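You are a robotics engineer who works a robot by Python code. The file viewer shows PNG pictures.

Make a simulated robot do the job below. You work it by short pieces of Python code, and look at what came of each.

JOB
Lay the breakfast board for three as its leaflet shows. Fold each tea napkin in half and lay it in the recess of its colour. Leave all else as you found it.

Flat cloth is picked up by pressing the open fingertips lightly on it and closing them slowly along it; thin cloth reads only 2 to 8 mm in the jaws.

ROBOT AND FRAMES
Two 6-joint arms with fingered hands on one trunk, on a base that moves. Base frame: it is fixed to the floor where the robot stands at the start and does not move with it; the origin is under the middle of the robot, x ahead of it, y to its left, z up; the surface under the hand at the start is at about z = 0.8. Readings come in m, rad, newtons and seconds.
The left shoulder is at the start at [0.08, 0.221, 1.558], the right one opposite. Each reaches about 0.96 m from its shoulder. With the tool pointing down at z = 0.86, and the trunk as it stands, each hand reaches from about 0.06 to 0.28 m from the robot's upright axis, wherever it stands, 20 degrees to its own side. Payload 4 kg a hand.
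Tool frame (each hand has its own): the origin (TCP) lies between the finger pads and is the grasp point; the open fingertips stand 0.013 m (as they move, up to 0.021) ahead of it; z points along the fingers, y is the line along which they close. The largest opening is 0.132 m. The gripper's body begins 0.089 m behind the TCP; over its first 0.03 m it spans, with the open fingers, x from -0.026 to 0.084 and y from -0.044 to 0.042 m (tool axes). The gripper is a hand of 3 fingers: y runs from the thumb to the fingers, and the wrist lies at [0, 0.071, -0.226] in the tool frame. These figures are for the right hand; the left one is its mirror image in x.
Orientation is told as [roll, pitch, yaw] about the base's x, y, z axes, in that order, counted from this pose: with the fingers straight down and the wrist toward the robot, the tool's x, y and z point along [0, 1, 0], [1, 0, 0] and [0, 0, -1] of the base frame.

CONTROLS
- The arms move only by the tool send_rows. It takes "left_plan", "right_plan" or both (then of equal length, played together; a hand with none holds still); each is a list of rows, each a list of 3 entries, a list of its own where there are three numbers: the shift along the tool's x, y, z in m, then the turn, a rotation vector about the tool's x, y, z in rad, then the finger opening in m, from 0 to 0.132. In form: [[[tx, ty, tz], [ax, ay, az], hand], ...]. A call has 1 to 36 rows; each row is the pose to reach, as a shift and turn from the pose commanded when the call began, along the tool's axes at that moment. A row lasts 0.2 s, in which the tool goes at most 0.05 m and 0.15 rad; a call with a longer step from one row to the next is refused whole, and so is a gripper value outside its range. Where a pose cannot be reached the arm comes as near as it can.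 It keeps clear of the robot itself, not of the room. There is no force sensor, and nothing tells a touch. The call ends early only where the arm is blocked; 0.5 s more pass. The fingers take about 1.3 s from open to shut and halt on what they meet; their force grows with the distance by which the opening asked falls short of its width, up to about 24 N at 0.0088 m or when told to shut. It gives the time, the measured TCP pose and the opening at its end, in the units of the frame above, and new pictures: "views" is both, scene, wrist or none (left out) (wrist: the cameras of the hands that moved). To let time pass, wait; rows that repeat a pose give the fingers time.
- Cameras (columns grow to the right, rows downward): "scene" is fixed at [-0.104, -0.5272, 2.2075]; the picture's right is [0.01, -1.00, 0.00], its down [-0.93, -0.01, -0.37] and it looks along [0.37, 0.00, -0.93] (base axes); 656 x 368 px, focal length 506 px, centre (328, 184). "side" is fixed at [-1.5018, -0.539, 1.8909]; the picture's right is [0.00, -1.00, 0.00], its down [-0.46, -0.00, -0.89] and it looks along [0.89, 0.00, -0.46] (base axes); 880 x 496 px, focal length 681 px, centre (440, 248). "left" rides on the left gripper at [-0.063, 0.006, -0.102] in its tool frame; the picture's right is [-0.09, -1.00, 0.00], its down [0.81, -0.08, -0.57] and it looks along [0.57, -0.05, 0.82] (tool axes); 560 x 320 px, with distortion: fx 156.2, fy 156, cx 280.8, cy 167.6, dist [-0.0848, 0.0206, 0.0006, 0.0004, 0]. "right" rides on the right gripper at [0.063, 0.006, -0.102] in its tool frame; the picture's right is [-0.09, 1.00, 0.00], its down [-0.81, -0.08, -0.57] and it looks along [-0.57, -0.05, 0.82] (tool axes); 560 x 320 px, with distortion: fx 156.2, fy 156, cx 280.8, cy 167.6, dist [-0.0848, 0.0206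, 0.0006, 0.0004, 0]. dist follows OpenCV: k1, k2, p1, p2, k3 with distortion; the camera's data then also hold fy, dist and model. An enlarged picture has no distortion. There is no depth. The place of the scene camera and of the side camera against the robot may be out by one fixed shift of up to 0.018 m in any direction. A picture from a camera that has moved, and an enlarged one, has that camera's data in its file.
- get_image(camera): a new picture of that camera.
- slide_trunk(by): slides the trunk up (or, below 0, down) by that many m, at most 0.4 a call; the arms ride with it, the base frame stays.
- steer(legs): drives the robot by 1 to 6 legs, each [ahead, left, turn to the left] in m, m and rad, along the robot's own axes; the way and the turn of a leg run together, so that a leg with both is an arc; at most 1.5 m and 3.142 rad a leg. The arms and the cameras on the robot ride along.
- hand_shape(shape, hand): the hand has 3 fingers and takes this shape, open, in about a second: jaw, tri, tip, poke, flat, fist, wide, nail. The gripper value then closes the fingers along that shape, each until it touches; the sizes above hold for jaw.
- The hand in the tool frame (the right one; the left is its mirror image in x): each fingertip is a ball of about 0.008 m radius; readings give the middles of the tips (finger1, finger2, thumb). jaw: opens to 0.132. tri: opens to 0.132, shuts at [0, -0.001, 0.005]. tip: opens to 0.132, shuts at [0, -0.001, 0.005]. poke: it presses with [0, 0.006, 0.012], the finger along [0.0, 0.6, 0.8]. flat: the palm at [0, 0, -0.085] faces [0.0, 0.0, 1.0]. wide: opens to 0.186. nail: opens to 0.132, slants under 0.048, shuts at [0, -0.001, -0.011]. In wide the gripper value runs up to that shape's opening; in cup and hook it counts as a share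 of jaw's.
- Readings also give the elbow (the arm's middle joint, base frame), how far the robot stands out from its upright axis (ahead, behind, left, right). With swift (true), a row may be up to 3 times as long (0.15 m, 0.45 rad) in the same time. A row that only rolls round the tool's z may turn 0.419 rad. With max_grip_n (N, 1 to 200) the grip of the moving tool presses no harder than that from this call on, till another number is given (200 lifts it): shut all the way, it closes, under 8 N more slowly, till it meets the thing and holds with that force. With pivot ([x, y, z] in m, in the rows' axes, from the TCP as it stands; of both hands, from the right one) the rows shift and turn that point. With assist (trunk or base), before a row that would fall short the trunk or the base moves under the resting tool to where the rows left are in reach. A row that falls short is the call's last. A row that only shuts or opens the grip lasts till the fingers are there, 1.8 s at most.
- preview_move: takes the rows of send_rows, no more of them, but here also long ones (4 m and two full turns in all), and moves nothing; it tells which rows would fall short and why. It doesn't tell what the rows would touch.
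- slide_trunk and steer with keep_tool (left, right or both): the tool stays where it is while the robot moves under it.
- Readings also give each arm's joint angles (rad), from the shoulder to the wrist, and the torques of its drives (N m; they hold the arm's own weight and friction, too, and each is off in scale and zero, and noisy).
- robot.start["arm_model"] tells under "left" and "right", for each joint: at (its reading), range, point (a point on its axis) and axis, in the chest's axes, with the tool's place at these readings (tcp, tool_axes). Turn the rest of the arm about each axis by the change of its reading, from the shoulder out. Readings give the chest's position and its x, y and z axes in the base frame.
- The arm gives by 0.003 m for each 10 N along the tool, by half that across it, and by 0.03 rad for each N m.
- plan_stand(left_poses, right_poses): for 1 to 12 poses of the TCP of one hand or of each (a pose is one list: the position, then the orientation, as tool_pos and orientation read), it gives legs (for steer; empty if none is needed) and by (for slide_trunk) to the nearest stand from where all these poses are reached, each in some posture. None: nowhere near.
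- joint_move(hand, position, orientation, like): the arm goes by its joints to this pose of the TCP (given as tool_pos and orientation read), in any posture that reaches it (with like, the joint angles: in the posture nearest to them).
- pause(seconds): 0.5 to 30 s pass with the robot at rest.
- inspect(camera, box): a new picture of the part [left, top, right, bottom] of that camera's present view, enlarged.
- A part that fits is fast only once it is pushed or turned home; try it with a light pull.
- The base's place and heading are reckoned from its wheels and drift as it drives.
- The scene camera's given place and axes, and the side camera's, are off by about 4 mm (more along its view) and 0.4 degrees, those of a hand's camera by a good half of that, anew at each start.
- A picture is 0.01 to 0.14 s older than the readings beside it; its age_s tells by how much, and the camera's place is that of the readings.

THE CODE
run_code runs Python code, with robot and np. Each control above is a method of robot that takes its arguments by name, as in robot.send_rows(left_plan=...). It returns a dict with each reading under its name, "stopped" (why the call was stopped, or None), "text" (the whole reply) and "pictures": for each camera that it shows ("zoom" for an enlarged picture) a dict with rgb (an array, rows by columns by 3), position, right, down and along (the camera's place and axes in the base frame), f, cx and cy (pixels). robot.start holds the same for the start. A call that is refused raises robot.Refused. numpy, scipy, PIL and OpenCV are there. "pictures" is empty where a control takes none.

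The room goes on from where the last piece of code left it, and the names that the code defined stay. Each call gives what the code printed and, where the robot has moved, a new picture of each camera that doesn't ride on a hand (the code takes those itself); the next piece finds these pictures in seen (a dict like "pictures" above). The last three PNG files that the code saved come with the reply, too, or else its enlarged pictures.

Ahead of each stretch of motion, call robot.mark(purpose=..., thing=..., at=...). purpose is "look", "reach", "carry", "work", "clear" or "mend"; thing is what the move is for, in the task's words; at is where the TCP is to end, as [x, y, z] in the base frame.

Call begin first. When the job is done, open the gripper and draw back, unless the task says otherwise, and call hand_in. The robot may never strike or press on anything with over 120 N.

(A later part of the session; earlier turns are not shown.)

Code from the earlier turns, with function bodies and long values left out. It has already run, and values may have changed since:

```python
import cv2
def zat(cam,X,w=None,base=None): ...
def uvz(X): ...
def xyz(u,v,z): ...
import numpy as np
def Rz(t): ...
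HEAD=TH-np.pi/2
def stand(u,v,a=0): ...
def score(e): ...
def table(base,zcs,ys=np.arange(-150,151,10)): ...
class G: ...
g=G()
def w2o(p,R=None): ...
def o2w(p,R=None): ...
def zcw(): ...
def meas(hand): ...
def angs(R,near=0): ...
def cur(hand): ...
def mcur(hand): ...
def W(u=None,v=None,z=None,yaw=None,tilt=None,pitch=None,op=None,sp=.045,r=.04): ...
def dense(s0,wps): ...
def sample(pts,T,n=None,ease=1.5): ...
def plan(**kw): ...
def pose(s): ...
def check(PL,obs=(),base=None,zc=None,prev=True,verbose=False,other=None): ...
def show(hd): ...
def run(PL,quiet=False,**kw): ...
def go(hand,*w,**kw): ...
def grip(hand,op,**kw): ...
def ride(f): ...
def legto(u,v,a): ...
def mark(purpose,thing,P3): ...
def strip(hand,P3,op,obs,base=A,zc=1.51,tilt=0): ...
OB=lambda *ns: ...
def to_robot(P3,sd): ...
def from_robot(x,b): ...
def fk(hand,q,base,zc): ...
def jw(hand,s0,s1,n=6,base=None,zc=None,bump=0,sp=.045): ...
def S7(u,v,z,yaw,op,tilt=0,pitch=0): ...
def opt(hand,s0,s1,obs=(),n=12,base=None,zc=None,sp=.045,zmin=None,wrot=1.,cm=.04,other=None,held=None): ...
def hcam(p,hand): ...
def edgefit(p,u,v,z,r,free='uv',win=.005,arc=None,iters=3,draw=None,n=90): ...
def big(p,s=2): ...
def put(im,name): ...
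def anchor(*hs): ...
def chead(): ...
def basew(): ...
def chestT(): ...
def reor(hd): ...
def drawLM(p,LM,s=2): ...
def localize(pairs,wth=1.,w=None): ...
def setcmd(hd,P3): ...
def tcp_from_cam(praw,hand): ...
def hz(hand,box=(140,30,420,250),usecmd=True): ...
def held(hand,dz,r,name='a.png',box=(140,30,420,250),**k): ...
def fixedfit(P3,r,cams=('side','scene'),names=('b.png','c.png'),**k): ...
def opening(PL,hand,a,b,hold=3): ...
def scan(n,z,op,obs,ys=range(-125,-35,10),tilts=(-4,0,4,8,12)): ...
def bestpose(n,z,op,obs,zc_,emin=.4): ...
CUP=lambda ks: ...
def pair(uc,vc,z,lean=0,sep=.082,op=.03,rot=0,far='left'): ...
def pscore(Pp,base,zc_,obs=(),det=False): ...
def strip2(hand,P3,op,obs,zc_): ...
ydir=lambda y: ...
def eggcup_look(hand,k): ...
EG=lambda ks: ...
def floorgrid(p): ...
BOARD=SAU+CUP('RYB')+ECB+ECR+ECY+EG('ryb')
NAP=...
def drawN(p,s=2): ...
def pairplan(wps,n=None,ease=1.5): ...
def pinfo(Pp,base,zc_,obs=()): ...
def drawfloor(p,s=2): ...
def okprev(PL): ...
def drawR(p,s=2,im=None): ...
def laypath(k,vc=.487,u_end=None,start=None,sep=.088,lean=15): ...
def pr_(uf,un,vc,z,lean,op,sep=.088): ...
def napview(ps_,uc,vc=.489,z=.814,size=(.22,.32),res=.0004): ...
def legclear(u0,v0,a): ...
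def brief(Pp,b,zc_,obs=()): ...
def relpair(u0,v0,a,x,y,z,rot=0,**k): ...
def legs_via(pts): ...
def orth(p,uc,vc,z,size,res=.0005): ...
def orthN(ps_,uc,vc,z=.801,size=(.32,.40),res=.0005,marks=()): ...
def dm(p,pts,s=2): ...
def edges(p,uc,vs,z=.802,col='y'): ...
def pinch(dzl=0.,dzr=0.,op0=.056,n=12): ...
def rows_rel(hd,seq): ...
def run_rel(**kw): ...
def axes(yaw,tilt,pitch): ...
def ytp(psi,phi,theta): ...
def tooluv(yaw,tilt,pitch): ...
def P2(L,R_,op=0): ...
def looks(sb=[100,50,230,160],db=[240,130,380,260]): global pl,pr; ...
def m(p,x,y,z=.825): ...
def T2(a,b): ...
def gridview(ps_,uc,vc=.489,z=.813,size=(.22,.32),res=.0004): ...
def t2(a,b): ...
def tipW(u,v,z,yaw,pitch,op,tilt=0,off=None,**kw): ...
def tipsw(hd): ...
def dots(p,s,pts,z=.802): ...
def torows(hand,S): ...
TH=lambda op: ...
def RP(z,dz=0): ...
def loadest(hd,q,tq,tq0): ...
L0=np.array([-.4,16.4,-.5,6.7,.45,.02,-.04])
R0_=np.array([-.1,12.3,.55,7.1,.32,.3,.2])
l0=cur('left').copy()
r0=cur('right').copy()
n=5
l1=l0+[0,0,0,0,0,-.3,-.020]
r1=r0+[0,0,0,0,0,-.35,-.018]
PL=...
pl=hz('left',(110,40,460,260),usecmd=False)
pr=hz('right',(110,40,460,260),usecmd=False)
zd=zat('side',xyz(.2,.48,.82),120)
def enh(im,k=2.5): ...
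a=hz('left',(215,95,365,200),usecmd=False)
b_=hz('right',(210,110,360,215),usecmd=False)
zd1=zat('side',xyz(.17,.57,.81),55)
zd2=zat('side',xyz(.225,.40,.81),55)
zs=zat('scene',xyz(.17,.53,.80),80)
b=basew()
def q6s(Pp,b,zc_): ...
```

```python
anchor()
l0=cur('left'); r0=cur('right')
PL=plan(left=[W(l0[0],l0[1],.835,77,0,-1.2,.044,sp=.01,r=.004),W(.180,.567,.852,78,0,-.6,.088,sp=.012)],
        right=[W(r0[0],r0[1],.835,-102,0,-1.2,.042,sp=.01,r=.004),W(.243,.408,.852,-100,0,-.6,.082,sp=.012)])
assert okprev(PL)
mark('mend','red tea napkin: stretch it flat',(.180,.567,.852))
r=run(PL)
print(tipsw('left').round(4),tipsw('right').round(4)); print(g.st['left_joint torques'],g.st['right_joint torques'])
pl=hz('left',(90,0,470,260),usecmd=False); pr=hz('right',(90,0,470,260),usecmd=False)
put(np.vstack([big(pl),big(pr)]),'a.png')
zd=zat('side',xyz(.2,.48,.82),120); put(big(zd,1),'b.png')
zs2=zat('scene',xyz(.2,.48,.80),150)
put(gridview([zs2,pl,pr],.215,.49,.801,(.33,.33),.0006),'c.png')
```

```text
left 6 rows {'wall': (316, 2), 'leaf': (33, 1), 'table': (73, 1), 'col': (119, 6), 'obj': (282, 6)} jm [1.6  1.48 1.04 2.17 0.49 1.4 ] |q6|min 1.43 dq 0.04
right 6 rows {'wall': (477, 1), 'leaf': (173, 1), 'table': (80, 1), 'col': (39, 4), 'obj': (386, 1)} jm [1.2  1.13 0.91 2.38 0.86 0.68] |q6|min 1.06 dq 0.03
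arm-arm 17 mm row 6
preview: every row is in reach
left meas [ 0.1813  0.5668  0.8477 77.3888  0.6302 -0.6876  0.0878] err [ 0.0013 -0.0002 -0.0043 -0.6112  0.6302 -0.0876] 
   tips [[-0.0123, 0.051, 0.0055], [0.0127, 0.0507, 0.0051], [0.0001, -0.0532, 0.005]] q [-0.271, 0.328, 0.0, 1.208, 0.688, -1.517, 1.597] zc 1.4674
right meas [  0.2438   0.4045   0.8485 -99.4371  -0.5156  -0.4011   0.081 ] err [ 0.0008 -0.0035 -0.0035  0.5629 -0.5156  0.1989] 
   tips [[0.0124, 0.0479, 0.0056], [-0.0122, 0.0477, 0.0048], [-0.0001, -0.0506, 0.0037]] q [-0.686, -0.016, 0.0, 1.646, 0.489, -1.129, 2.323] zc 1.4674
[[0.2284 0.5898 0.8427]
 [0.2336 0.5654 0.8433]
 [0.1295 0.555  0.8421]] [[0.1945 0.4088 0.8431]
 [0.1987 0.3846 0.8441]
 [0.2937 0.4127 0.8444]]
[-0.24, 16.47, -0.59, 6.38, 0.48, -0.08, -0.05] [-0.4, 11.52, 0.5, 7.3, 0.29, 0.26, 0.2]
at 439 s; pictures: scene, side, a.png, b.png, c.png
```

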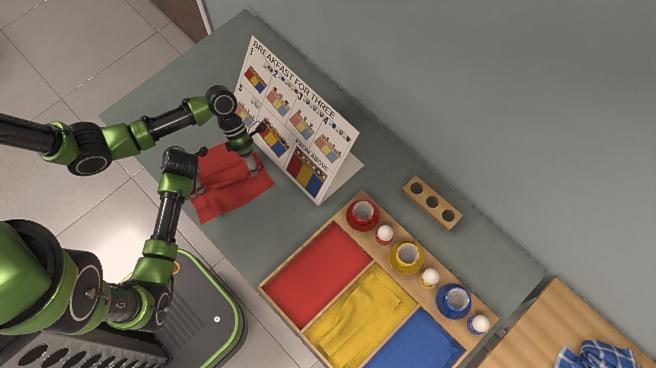

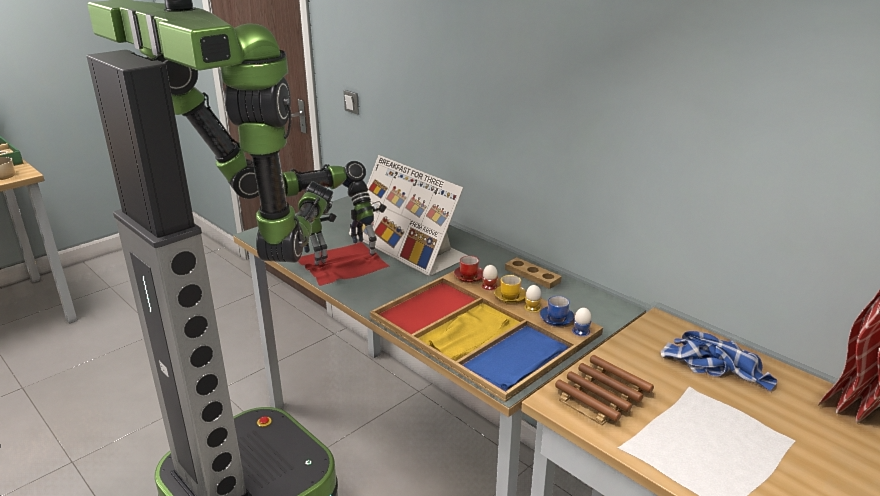

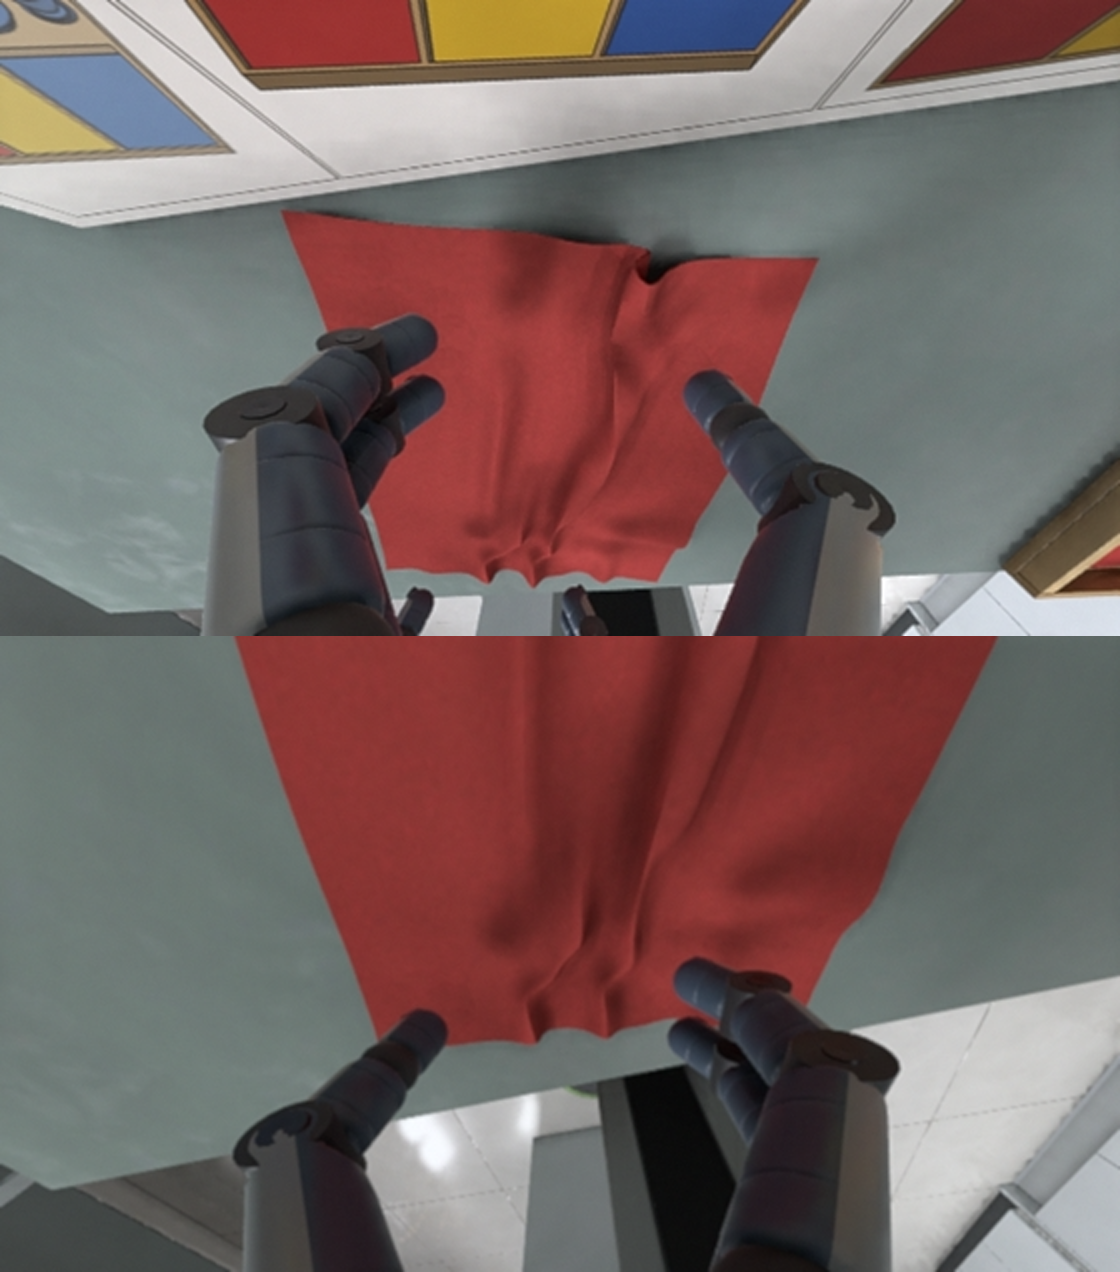

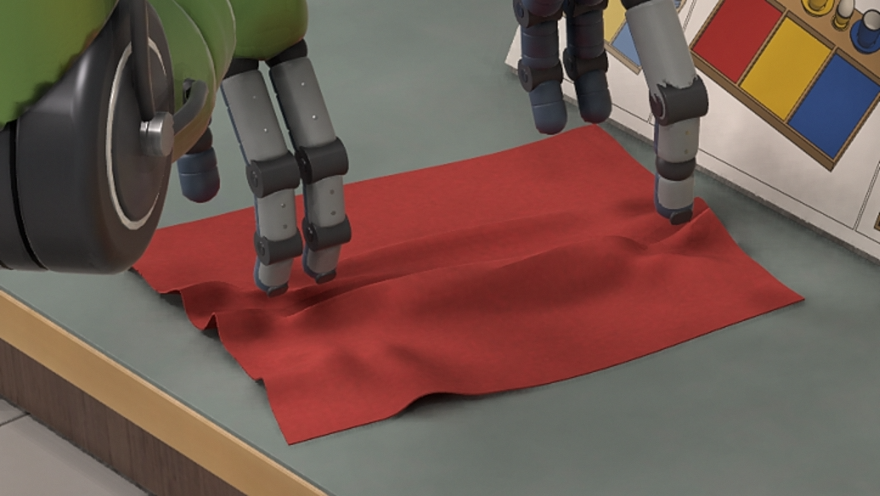

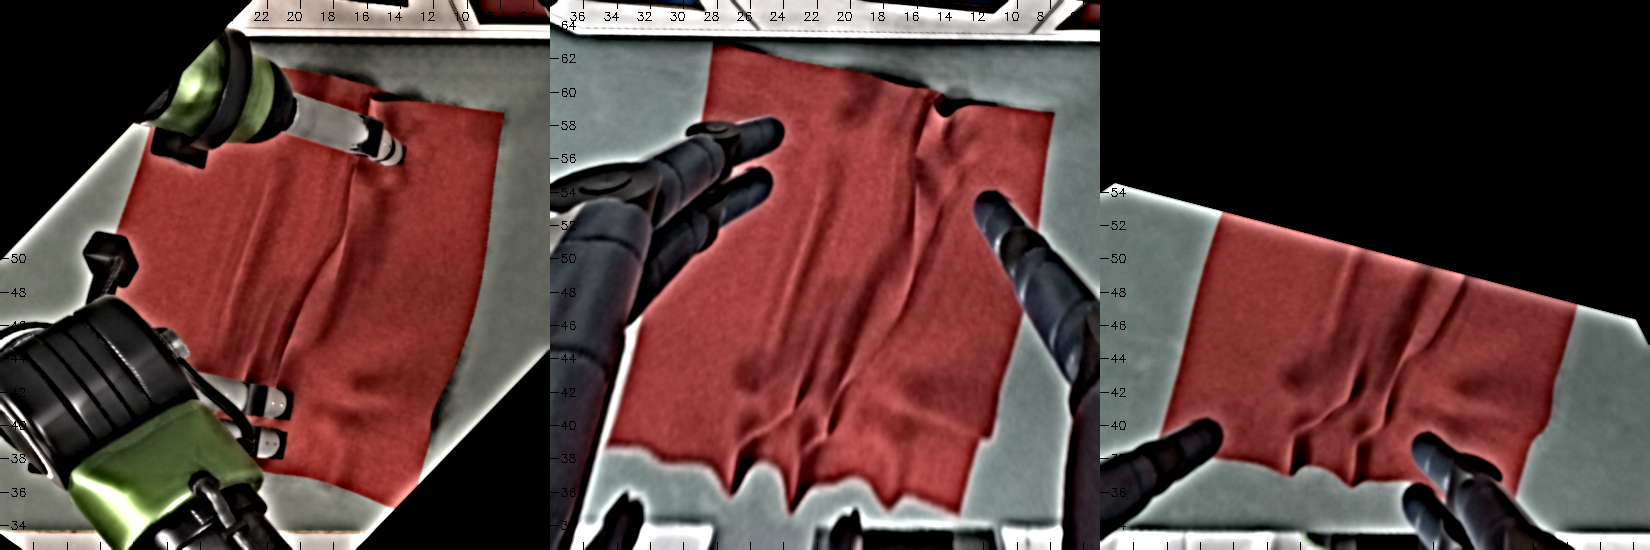

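```python
anchor()
def RP(z,dz=0): return {'left':S7(.181,.567,z+dz,78.5,.098,0,-.7),'right':S7(.239,.4045,z,-99,.097,0,-.7)}
PL=pairplan([(RP(.834),dict(sp=.01,r=.005)),(RP(.820),dict(sp=.007,r=.003)),(RP(.8090,-.0003),dict(sp=.004))])
assert okprev(PL)
mark('mend','red tea napkin: stretch it flat',(.181,.567,.814))
r=run(PL)
print(g.st['left_joint torques'],g.st['right_joint torques'])
print(tipsw('left').round(4),tipsw('right').round(4))
loadest('left',g.st['left_joint angles'],g.st['left_joint torques'],L0); loadest('right',g.st['right_joint angles'],g.st['right_joint torques'],R0_)
n=12
l0=cur('left').copy(); r0=cur('right').copy()
l1=l0+[-.0075,-.005,-.0007,-4,0,.1,.034]; r1=r0+[.0075,.003,-.0007,-4,0,.1,.034]
PL={'left':np.array([l0+(l1-l0)*t for t in np.linspace(0,1,n+1)[1:]]),'right':np.array([r0+(r1-r0)*t for t in np.linspace(0,1,n+1)[1:]])}
okprev(PL)
```

```text
left 8 rows {'wall': (318, 3), 'leaf': (30, 8), 'table': (64, 8), 'col': (117, 1), 'obj': (279, 8)} jm [1.6  1.47 1.04 2.17 0.5  1.4 ] |q6|min 1.41 dq 0.03
right 8 rows {'wall': (482, 4), 'leaf': (173, 8), 'table': (70, 8), 'col': (38, 1), 'obj': (397, 8)} jm [1.19 1.13 0.91 2.34 0.88 0.68] |q6|min 1.05 dq 0.03
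arm-arm 19 mm row 1
preview: every row is in reach
left meas [ 0.1807  0.5669  0.8134 78.0709  0.3438 -0.3438  0.0975] err [-0.0003 -0.0001  0.0047 -0.4291  0.3438  0.3562] 
   tips [[-0.0113, 0.0571, 0.005], [0.0115, 0.0571, 0.0046], [0.0002, -0.0583, 0.0036]] q [-0.267, 0.354, 0.0, 1.063, 0.7, -1.417, 1.524] zc 1.4685
right meas [  0.2397   0.4045   0.8131 -98.4606  -0.2865  -0.2292   0.0966] err [ 0.0007  0.      0.0041  0.5394 -0.2865  0.4708] 
   tips [[0.0118, 0.0571, 0.0047], [-0.0118, 0.058, 0.0061], [-0.0002, -0.0563, 0.0043]] q [-0.667, -0.009, 0.0, 1.534, 0.534, -1.054, 2.227] zc 1.4685
[-0.09, 12.72, -0.47, 4.24, -0.04, 0.85, -0.15] [-0.06, 6.02, 0.95, 3.02, -0.35, 0.14, 0.01]
[[0.2343 0.5897 0.8087]
 [0.239  0.5674 0.8092]
 [0.1237 0.5546 0.8095]] [[0.1815 0.4078 0.8086]
 [0.184  0.3843 0.8073]
 [0.2954 0.4126 0.8086]]
left F [  3.    0.3 -10.3] Mx -0.16+-0.30 y centre mm 15
right F [ -1.3  -0.1 -12. ] Mx -0.25+-0.45 y centre mm 21
left 12 rows {'wall': (318, 1), 'leaf': (30, 12), 'table': (63, 12), 'col': (123, 1), 'obj': (264, 12)} jm [1.59 1.51 1.   2.17 0.57 1.48] |q6|min 1.41 dq 0.00
right 12 rows {'wall': (480, 12), 'leaf': (171, 12), 'table': (70, 1), 'col': (39, 12), 'obj': (397, 1)} jm [1.18 1.14 1.04 2.34 0.96 0.68] |q6|min 1.00 dq 0.01
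arm-arm 22 mm row 12
preview: every row is in reach
at 442 s; pictures: scene, side
```

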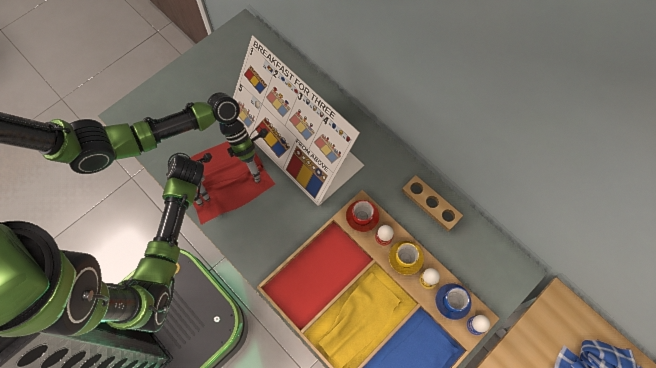

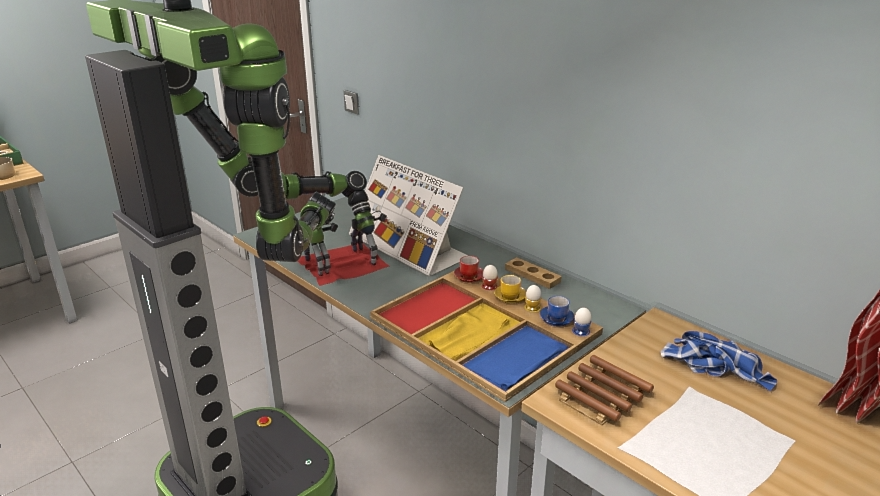

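```python
l0[5]=-1.0; r0[5]=-1.0; l0[2]-=.0005; r0[2]-=.0005
l1=l0+[-.0075,-.005,-.0005,-4,0,.15,.034]; r1=r0+[.0075,.003,-.0005,-4,0,.15,.034]
PL={'left':np.array([l0+(l1-l0)*t for t in np.linspace(0,1,n+1)]),'right':np.array([r0+(r1-r0)*t for t in np.linspace(0,1,n+1)])}
r=run(PL)
print(g.st['left_joint torques'],g.st['right_joint torques'])
print(tipsw('left').round(4),tipsw('right').round(4))
pl=hz('left',(90,20,470,280),usecmd=False); pr=hz('right',(90,20,470,280),usecmd=False)
put(np.vstack([big(pl),big(pr)]),'a.png')
zd=zat('side',xyz(.2,.48,.82),120); put(big(zd,1),'b.png')
zs2=zat('scene',xyz(.2,.48,.80),150)
put(gridview([zs2,pl,pr],.215,.49,.801,(.33,.33),.0006),'c.png')
```

```text
left meas [ 0.1722  0.5652  0.8128 74.6887  0.1146 -0.1719  0.1322] err [-0.0013  0.0032  0.0051  0.1887  0.1146  0.6781] 
   tips [[-0.0121, 0.0763, 0.0044], [0.0125, 0.0762, 0.005], [-0.0002, -0.0768, 0.0041]] q [-0.281, 0.361, 0.0, 1.049, 0.703, -1.438, 1.482] zc 1.4677
right meas [   0.2473    0.4096    0.8128 -101.9568   -0.4584   -0.2865    0.1313] err [ 0.0008  0.0021  0.0048  1.0432 -0.4584  0.5635] 
   tips [[0.0123, 0.0765, 0.0046], [-0.0123, 0.0734, 0.0048], [0.0003, -0.0759, 0.0042]] q [-0.686, 0.003, 0.0, 1.517, 0.501, -1.009, 2.306] zc 1.4677
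[-3.04, 9.5, -0.54, 2.72, 0.26, -0.54, -0.02] [-0.45, 8.17, 0.75, 3.0, 0.28, 0.61, 0.24]
[[0.2426 0.5971 0.8086]
 [0.249  0.5733 0.8081]
 [0.0981 0.5451 0.8085]] [[0.1699 0.4058 0.8085]
 [0.178  0.3824 0.8085]
 [0.3215 0.4256 0.8082]]
at 445 s; pictures: scene, side, a.png, b.png, c.png
```

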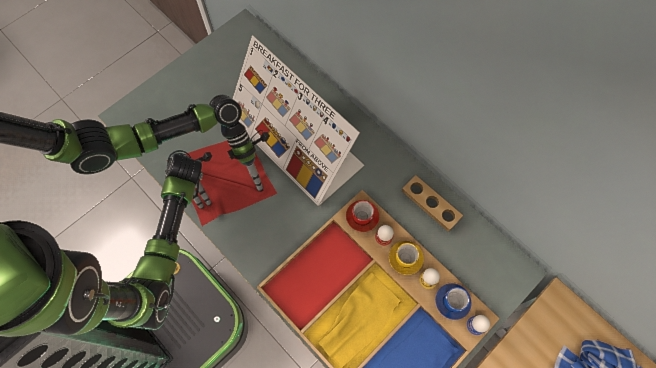

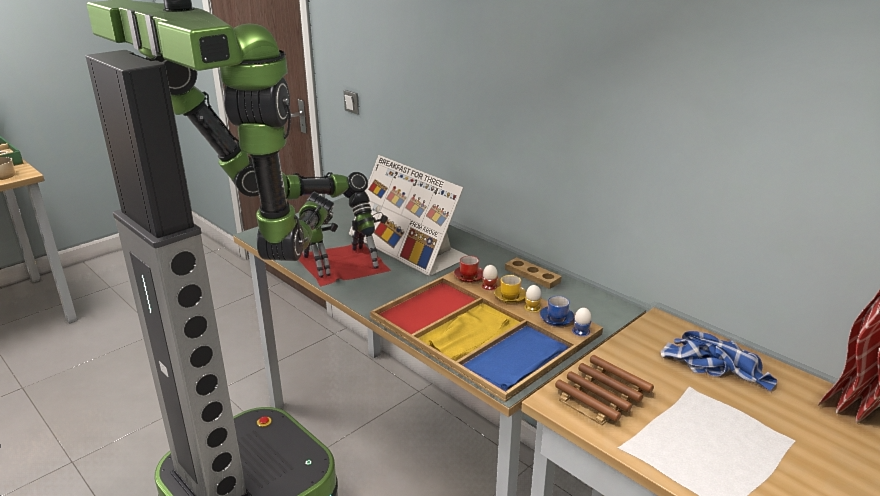

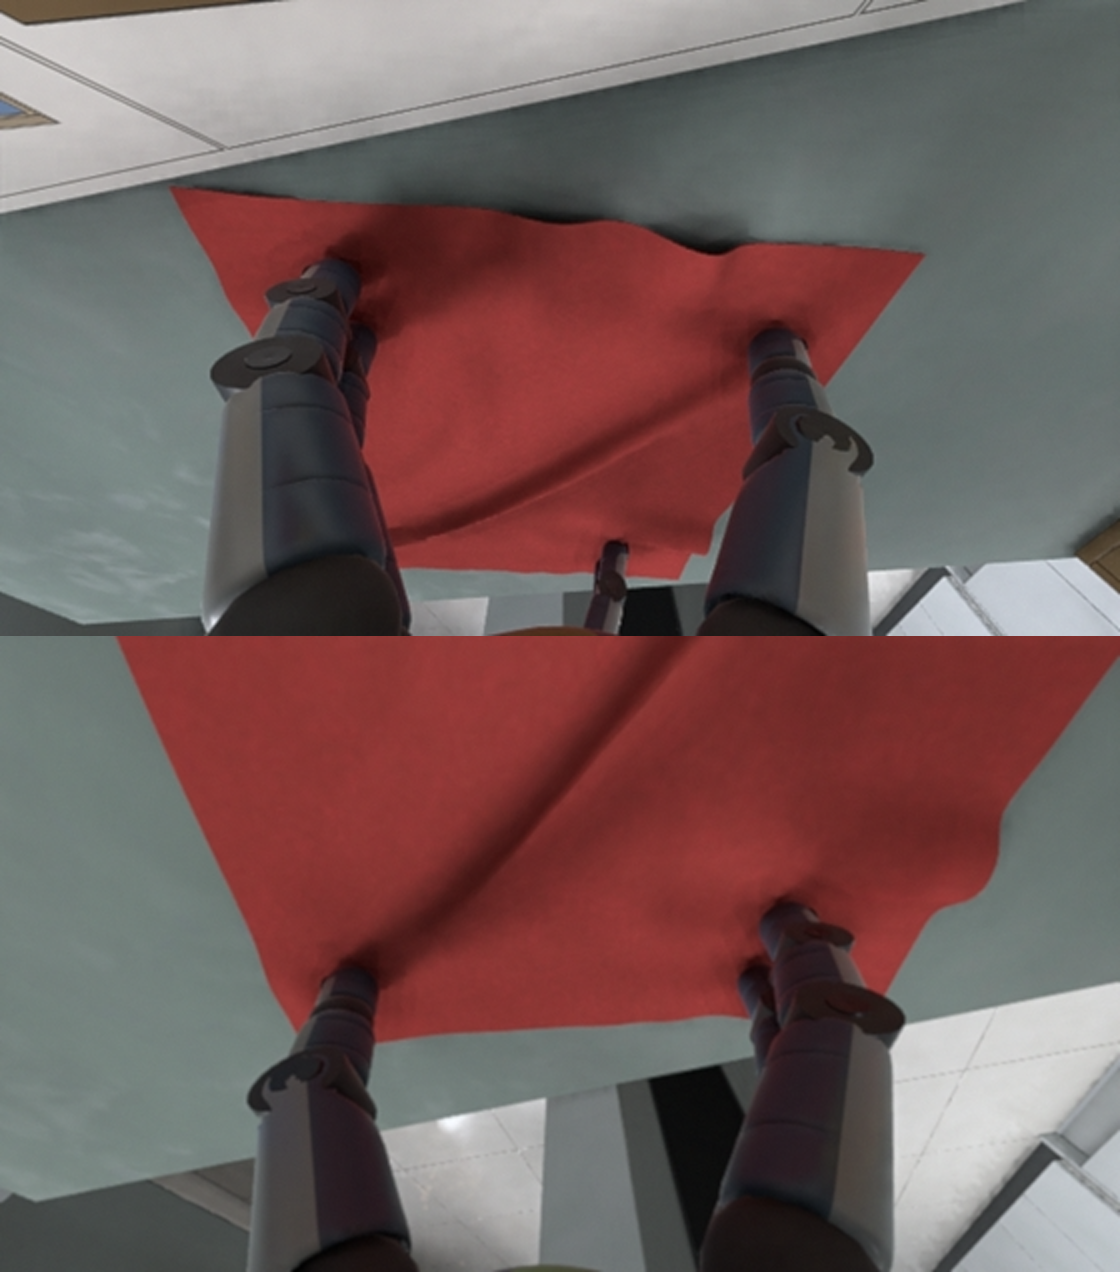

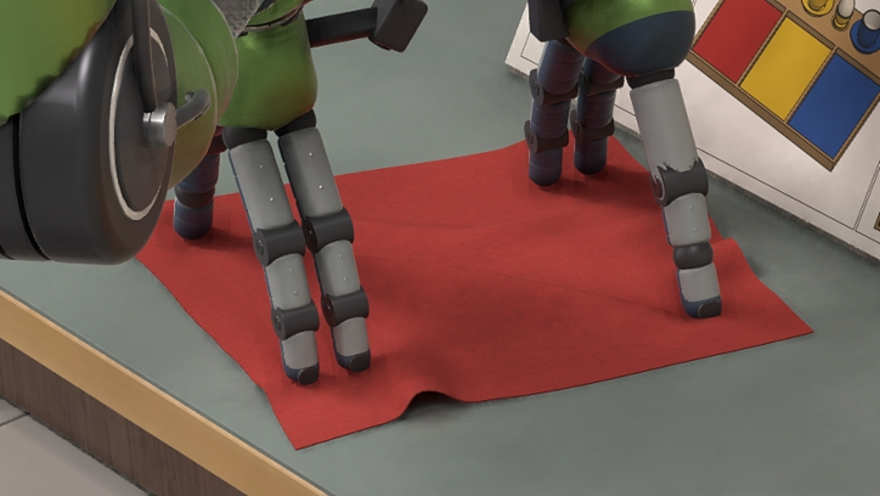

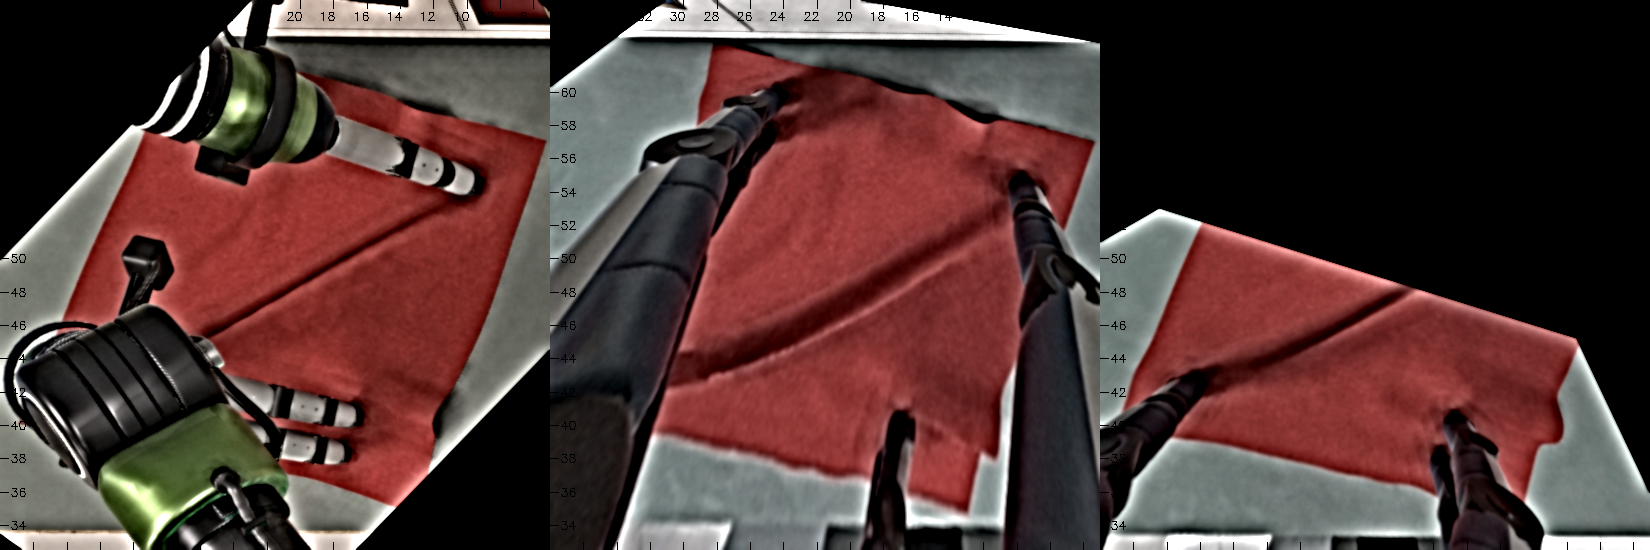

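```python
def Q(z,op=.056): return {'left':S7(.2925,.5043,z,163,op,0,-.8),'right':S7(.1285,.4617,z,-17,op,0,-.8)}
res=[]
for a in [25,32,40,48]:
  for x in [.42,.46,.50]:
    for y in [-.08,-.04,0,.04,.08]:
      s,c=np.sin(np.radians(a)),np.cos(np.radians(a))
      u0=.2105-x*s-y*c; v0=.483-x*c+y*s
      b=stand(u0,v0,a); o=[pinfo(Q(z),b,1.466,BOARD) for z in (.813,.88)]
      o.append(pinfo(pair(.2105,.483,.97,sep=.085,op=0,rot=a+5),b,1.466,BOARD))
      if None in o: continue
      res.append((min(q[0] for q in o)*1000,min(q[1] for q in o)*1000,a,x,y,u0,v0,[round(q[0]*1000) for q in o]))
res.sort(key=lambda t:-t[0])
for t in res[:25]: print(np.round(t[:7],3).tolist(),t[7])
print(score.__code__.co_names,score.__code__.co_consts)
```

```text
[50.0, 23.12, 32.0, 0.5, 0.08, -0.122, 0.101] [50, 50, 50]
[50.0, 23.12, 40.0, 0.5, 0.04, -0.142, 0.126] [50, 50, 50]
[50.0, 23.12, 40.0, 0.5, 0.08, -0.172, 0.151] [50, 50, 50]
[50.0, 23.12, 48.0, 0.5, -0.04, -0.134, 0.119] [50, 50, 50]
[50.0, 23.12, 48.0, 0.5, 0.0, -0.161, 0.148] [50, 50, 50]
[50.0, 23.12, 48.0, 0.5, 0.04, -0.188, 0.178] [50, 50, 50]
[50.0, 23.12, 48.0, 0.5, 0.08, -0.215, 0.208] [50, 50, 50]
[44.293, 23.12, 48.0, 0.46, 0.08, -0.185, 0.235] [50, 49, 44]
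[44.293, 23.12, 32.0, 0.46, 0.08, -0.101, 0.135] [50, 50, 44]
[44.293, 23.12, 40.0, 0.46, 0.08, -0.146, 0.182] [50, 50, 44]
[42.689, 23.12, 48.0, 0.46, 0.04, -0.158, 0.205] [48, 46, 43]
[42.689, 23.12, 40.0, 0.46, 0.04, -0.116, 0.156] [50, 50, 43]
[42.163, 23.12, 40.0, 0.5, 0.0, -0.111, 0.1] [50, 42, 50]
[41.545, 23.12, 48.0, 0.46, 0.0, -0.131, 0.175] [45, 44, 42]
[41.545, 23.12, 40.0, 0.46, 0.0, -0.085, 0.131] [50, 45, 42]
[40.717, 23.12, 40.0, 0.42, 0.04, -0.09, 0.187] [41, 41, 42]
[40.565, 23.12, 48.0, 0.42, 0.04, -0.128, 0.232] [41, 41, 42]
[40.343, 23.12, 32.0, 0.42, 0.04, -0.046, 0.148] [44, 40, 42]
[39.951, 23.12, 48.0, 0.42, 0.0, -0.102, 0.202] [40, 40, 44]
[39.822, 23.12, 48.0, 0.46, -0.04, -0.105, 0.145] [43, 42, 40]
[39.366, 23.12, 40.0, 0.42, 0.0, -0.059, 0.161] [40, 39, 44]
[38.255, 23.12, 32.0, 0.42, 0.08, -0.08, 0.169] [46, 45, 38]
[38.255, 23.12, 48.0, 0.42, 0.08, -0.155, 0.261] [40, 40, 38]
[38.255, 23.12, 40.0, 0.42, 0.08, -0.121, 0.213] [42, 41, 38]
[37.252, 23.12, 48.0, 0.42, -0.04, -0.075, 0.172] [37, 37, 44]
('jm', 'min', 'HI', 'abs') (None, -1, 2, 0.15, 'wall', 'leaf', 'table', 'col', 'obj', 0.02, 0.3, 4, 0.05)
at 445 s; pictures: none, as the robot has not moved
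```

```python
anchor()
l0=cur('left'); r0=cur('right')
def PP(uc,vc,z,rot,op):
    P=pair(uc,vc,z,sep=.087,op=op,rot=rot)
    for k in P: P[k][5]=-.8
    return P
P1={'left':S7(l0[0],l0[1],.84,74.5,.13,0,-.8),'right':S7(r0[0],r0[1],.84,-103,.13,0,-.8)}
PL=pairplan([(P1,dict(sp=.012,r=.008)),(PP(.215,.487,.875,-5,.09),dict(sp=.025,r=.02)),(PP(.222,.488,.885,16,.07),dict(sp=.025,r=.02)),(PP(.23,.49,.885,38,.056),dict(sp=.025))])
assert okprev(PL)
b=basew(); ub,vb=uvz([b[0],b[1],0])[:2]
legs=legs_via([(-.1164,.138,35)]); print(legs)
# clearances along the arc
dx,dy,dt=legs[0]
for f in np.linspace(0,1,6):
    d=dt*f; A_=np.array([[np.sin(d),-(1-np.cos(d))],[1-np.cos(d),np.sin(d)]])/d if f else np.eye(2)
    q=Rz(b[2])[:2,:2]@(A_@np.array([dx,dy])*f)+np.array(b[:2]); uu,vv=uvz([q[0],q[1],0])[:2]; a=np.degrees(b[2]+d-HEAD)
    s,c=np.sin(np.radians(a)),np.cos(np.radians(a)); x,y=.49-vb,.23-ub
    print(round(uu,3),round(vv,3),round(a,1),(round(uu+x*s+y*c,3),round(vv+x*c-y*s,3)),brief(PP(uu+x*s+y*c,vv+x*c-y*s,.885,38+a,.056),stand(uu,vv,a),1.466,BOARD))
```

```text
left 11 rows {'wall': (312, 5), 'leaf': (27, 1), 'table': (72, 1), 'col': (89, 11), 'obj': (261, 1)} jm [1.58 1.25 0.94 2.17 0.48 0.7 ] |q6|min 1.25 dq 0.11
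right 11 rows {'wall': (461, 11), 'leaf': (173, 1), 'table': (80, 1), 'col': (39, 4), 'obj': (358, 11)} jm [1.18 1.11 0.8  2.17 0.18 0.64] |q6|min 1.03 dq 0.14
arm-arm 16 mm row 3
preview: every row is in reach
[[0.02779814464691924, -0.30356328151567086, 0.6147562185165237]]
0.161 0.023 -0.2 (np.float64(0.228), np.float64(0.49)) s50 aa27 el1.62/1.66
0.1 0.032 6.8 (np.float64(0.225), np.float64(0.487)) s50 aa27 el1.62/1.66
0.042 0.048 13.9 (np.float64(0.221), np.float64(0.485)) s50 aa27 el1.62/1.66
-0.015 0.071 20.9 (np.float64(0.217), np.float64(0.483)) s50 aa27 el1.62/1.66
-0.068 0.102 28.0 (np.float64(0.213), np.float64(0.482)) s50 aa27 el1.62/1.66
-0.116 0.138 35.0 (np.float64(0.209), np.float64(0.481)) s50 aa27 el1.62/1.66
at 445 s; pictures: scene, side
```

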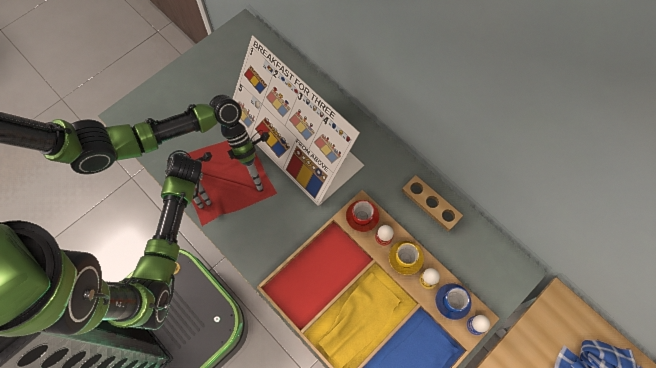

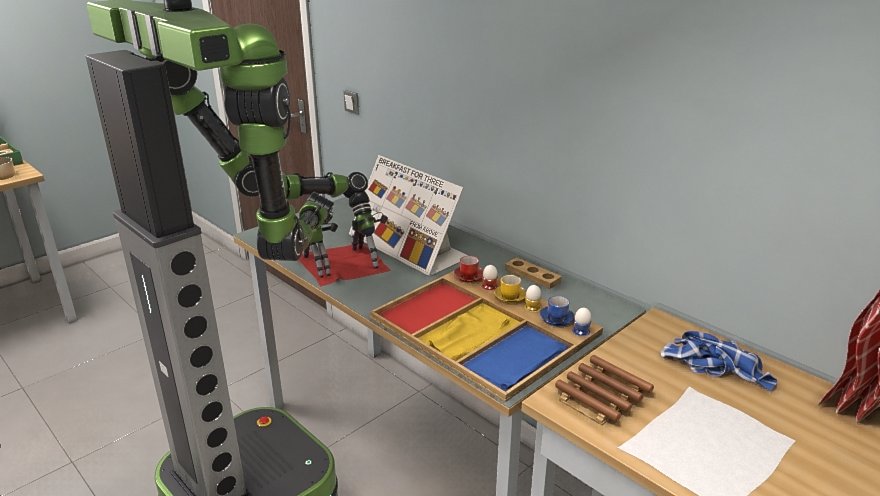

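```python
mark('reach','red tea napkin',(.284,.559,.885))
r=run(PL)
pl=hz('left',(90,0,470,260),usecmd=False); pr=hz('right',(90,0,470,260),usecmd=False)
put(np.vstack([big(pl),big(pr)]),'a.png')
zd=zat('side',xyz(.2,.48,.82),120); put(big(zd,1),'b.png')
zs2=zat('scene',xyz(.2,.48,.80),150)
put(gridview([zs2,pl,pr],.215,.49,.801,(.35,.33),.0006),'c.png')
```

```text
left meas [  0.2842   0.5572   0.881  127.8616   0.1719  -0.9167   0.0548] err [ 0.0007 -0.0013 -0.004  -0.1384  0.1719 -0.1167] 
   tips [[-0.0122, 0.0348, 0.0064], [0.0114, 0.0361, 0.005], [-0.0002, -0.0376, 0.0039]] q [-0.101, 0.084, 0.0, 1.627, 0.503, -1.243, 2.286] zc 1.4668
right meas [  0.1755   0.4212   0.8789 -51.5387  -0.3437  -0.7449   0.0553] err [-0.0009 -0.0003 -0.0061  0.4613 -0.3437  0.0551] 
   tips [[0.0125, 0.0345, 0.0044], [-0.0116, 0.0351, 0.0051], [-0.0001, -0.0363, 0.0035]] q [-0.475, 0.061, 0.0, 1.651, 0.693, -1.81, 1.508] zc 1.4668
at 448 s; pictures: scene, side, a.png, b.png, c.png
```

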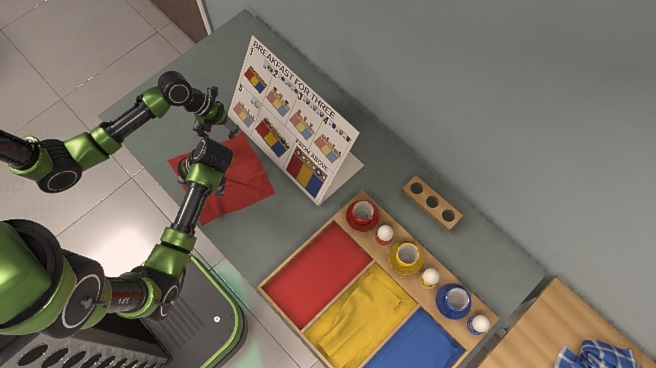

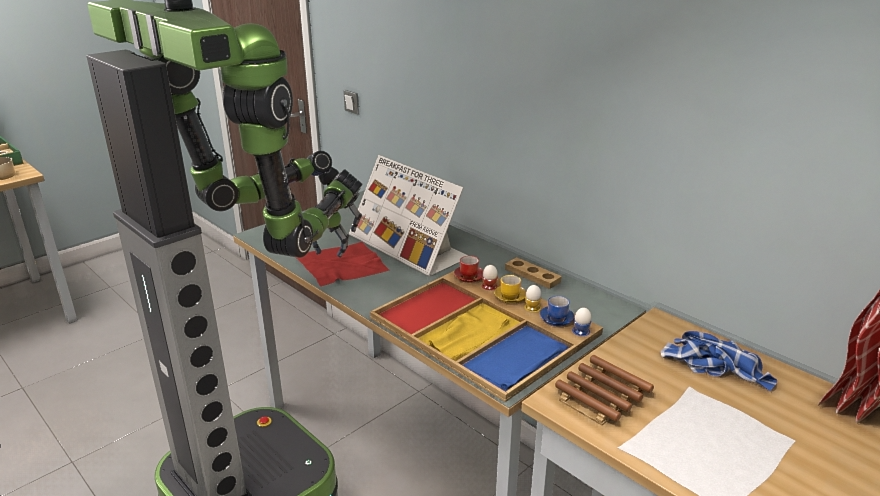

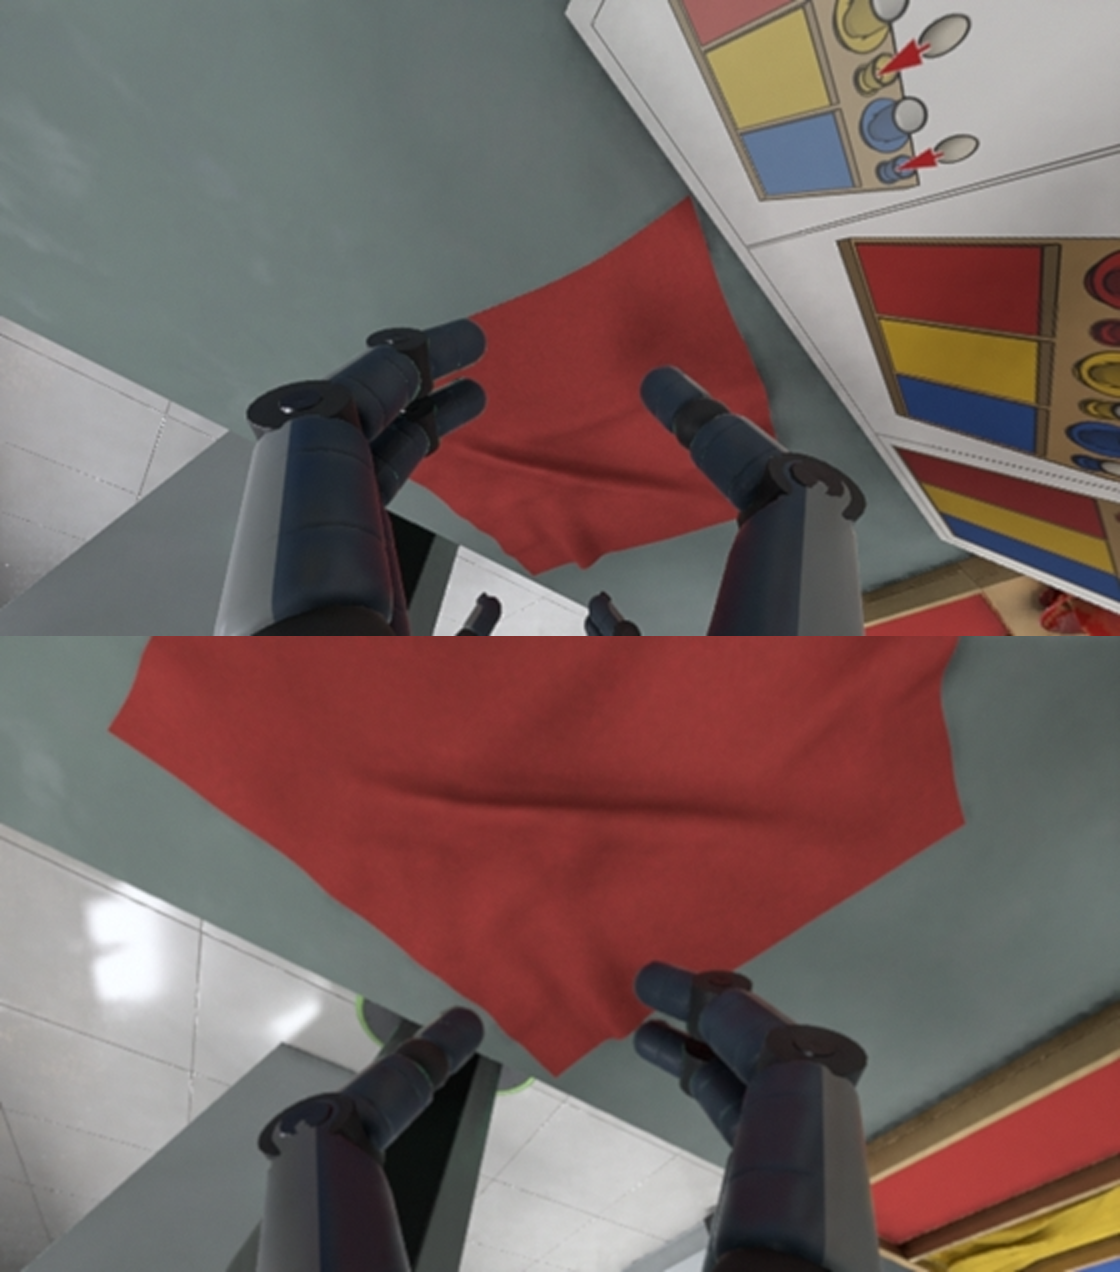

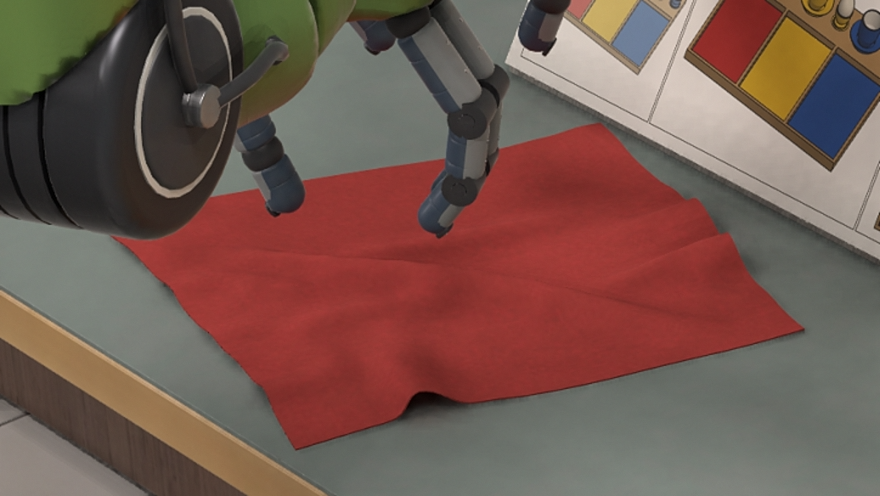

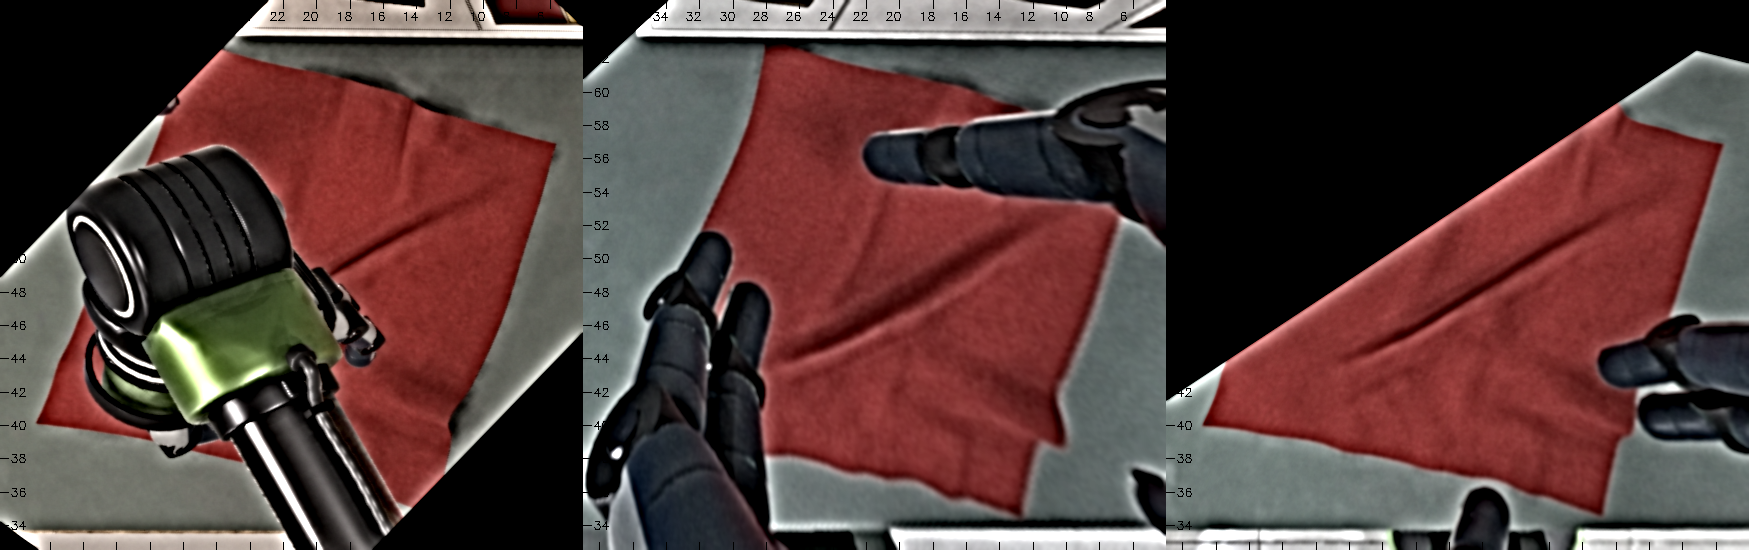

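```python
zs=zat('scene',xyz(.2,.48,.80),150)
mark('reach','red tea napkin',(.2925,.5043,.885))
r=ride(lambda: robot.steer(legs=legs_via([(-.1164,.138,35)])))
print(mcur('left'),mcur('right'))
pl=hz('left',(90,0,470,260),usecmd=False); pr=hz('right',(90,0,470,260),usecmd=False)
NAP['r']=[(.367,.401),(.128,.347),(.056,.569),(.281,.628)]
NAP={'r':NAP['r']}
put(drawN(pl),'a.png'); put(drawN(pr),'b.png'); put(drawN(zs),'c.png')
```

```text
stopped None base uv [-0.1217  0.1386] a 35.64 zc 1.4688
[  0.2907   0.496    0.8804 163.6726   0.2292  -0.974    0.0556] [  0.1226   0.4503   0.8801 -15.6153  -0.4583  -0.6876   0.056 ]
at 450 s; pictures: scene, side, a.png, b.png, c.png
```

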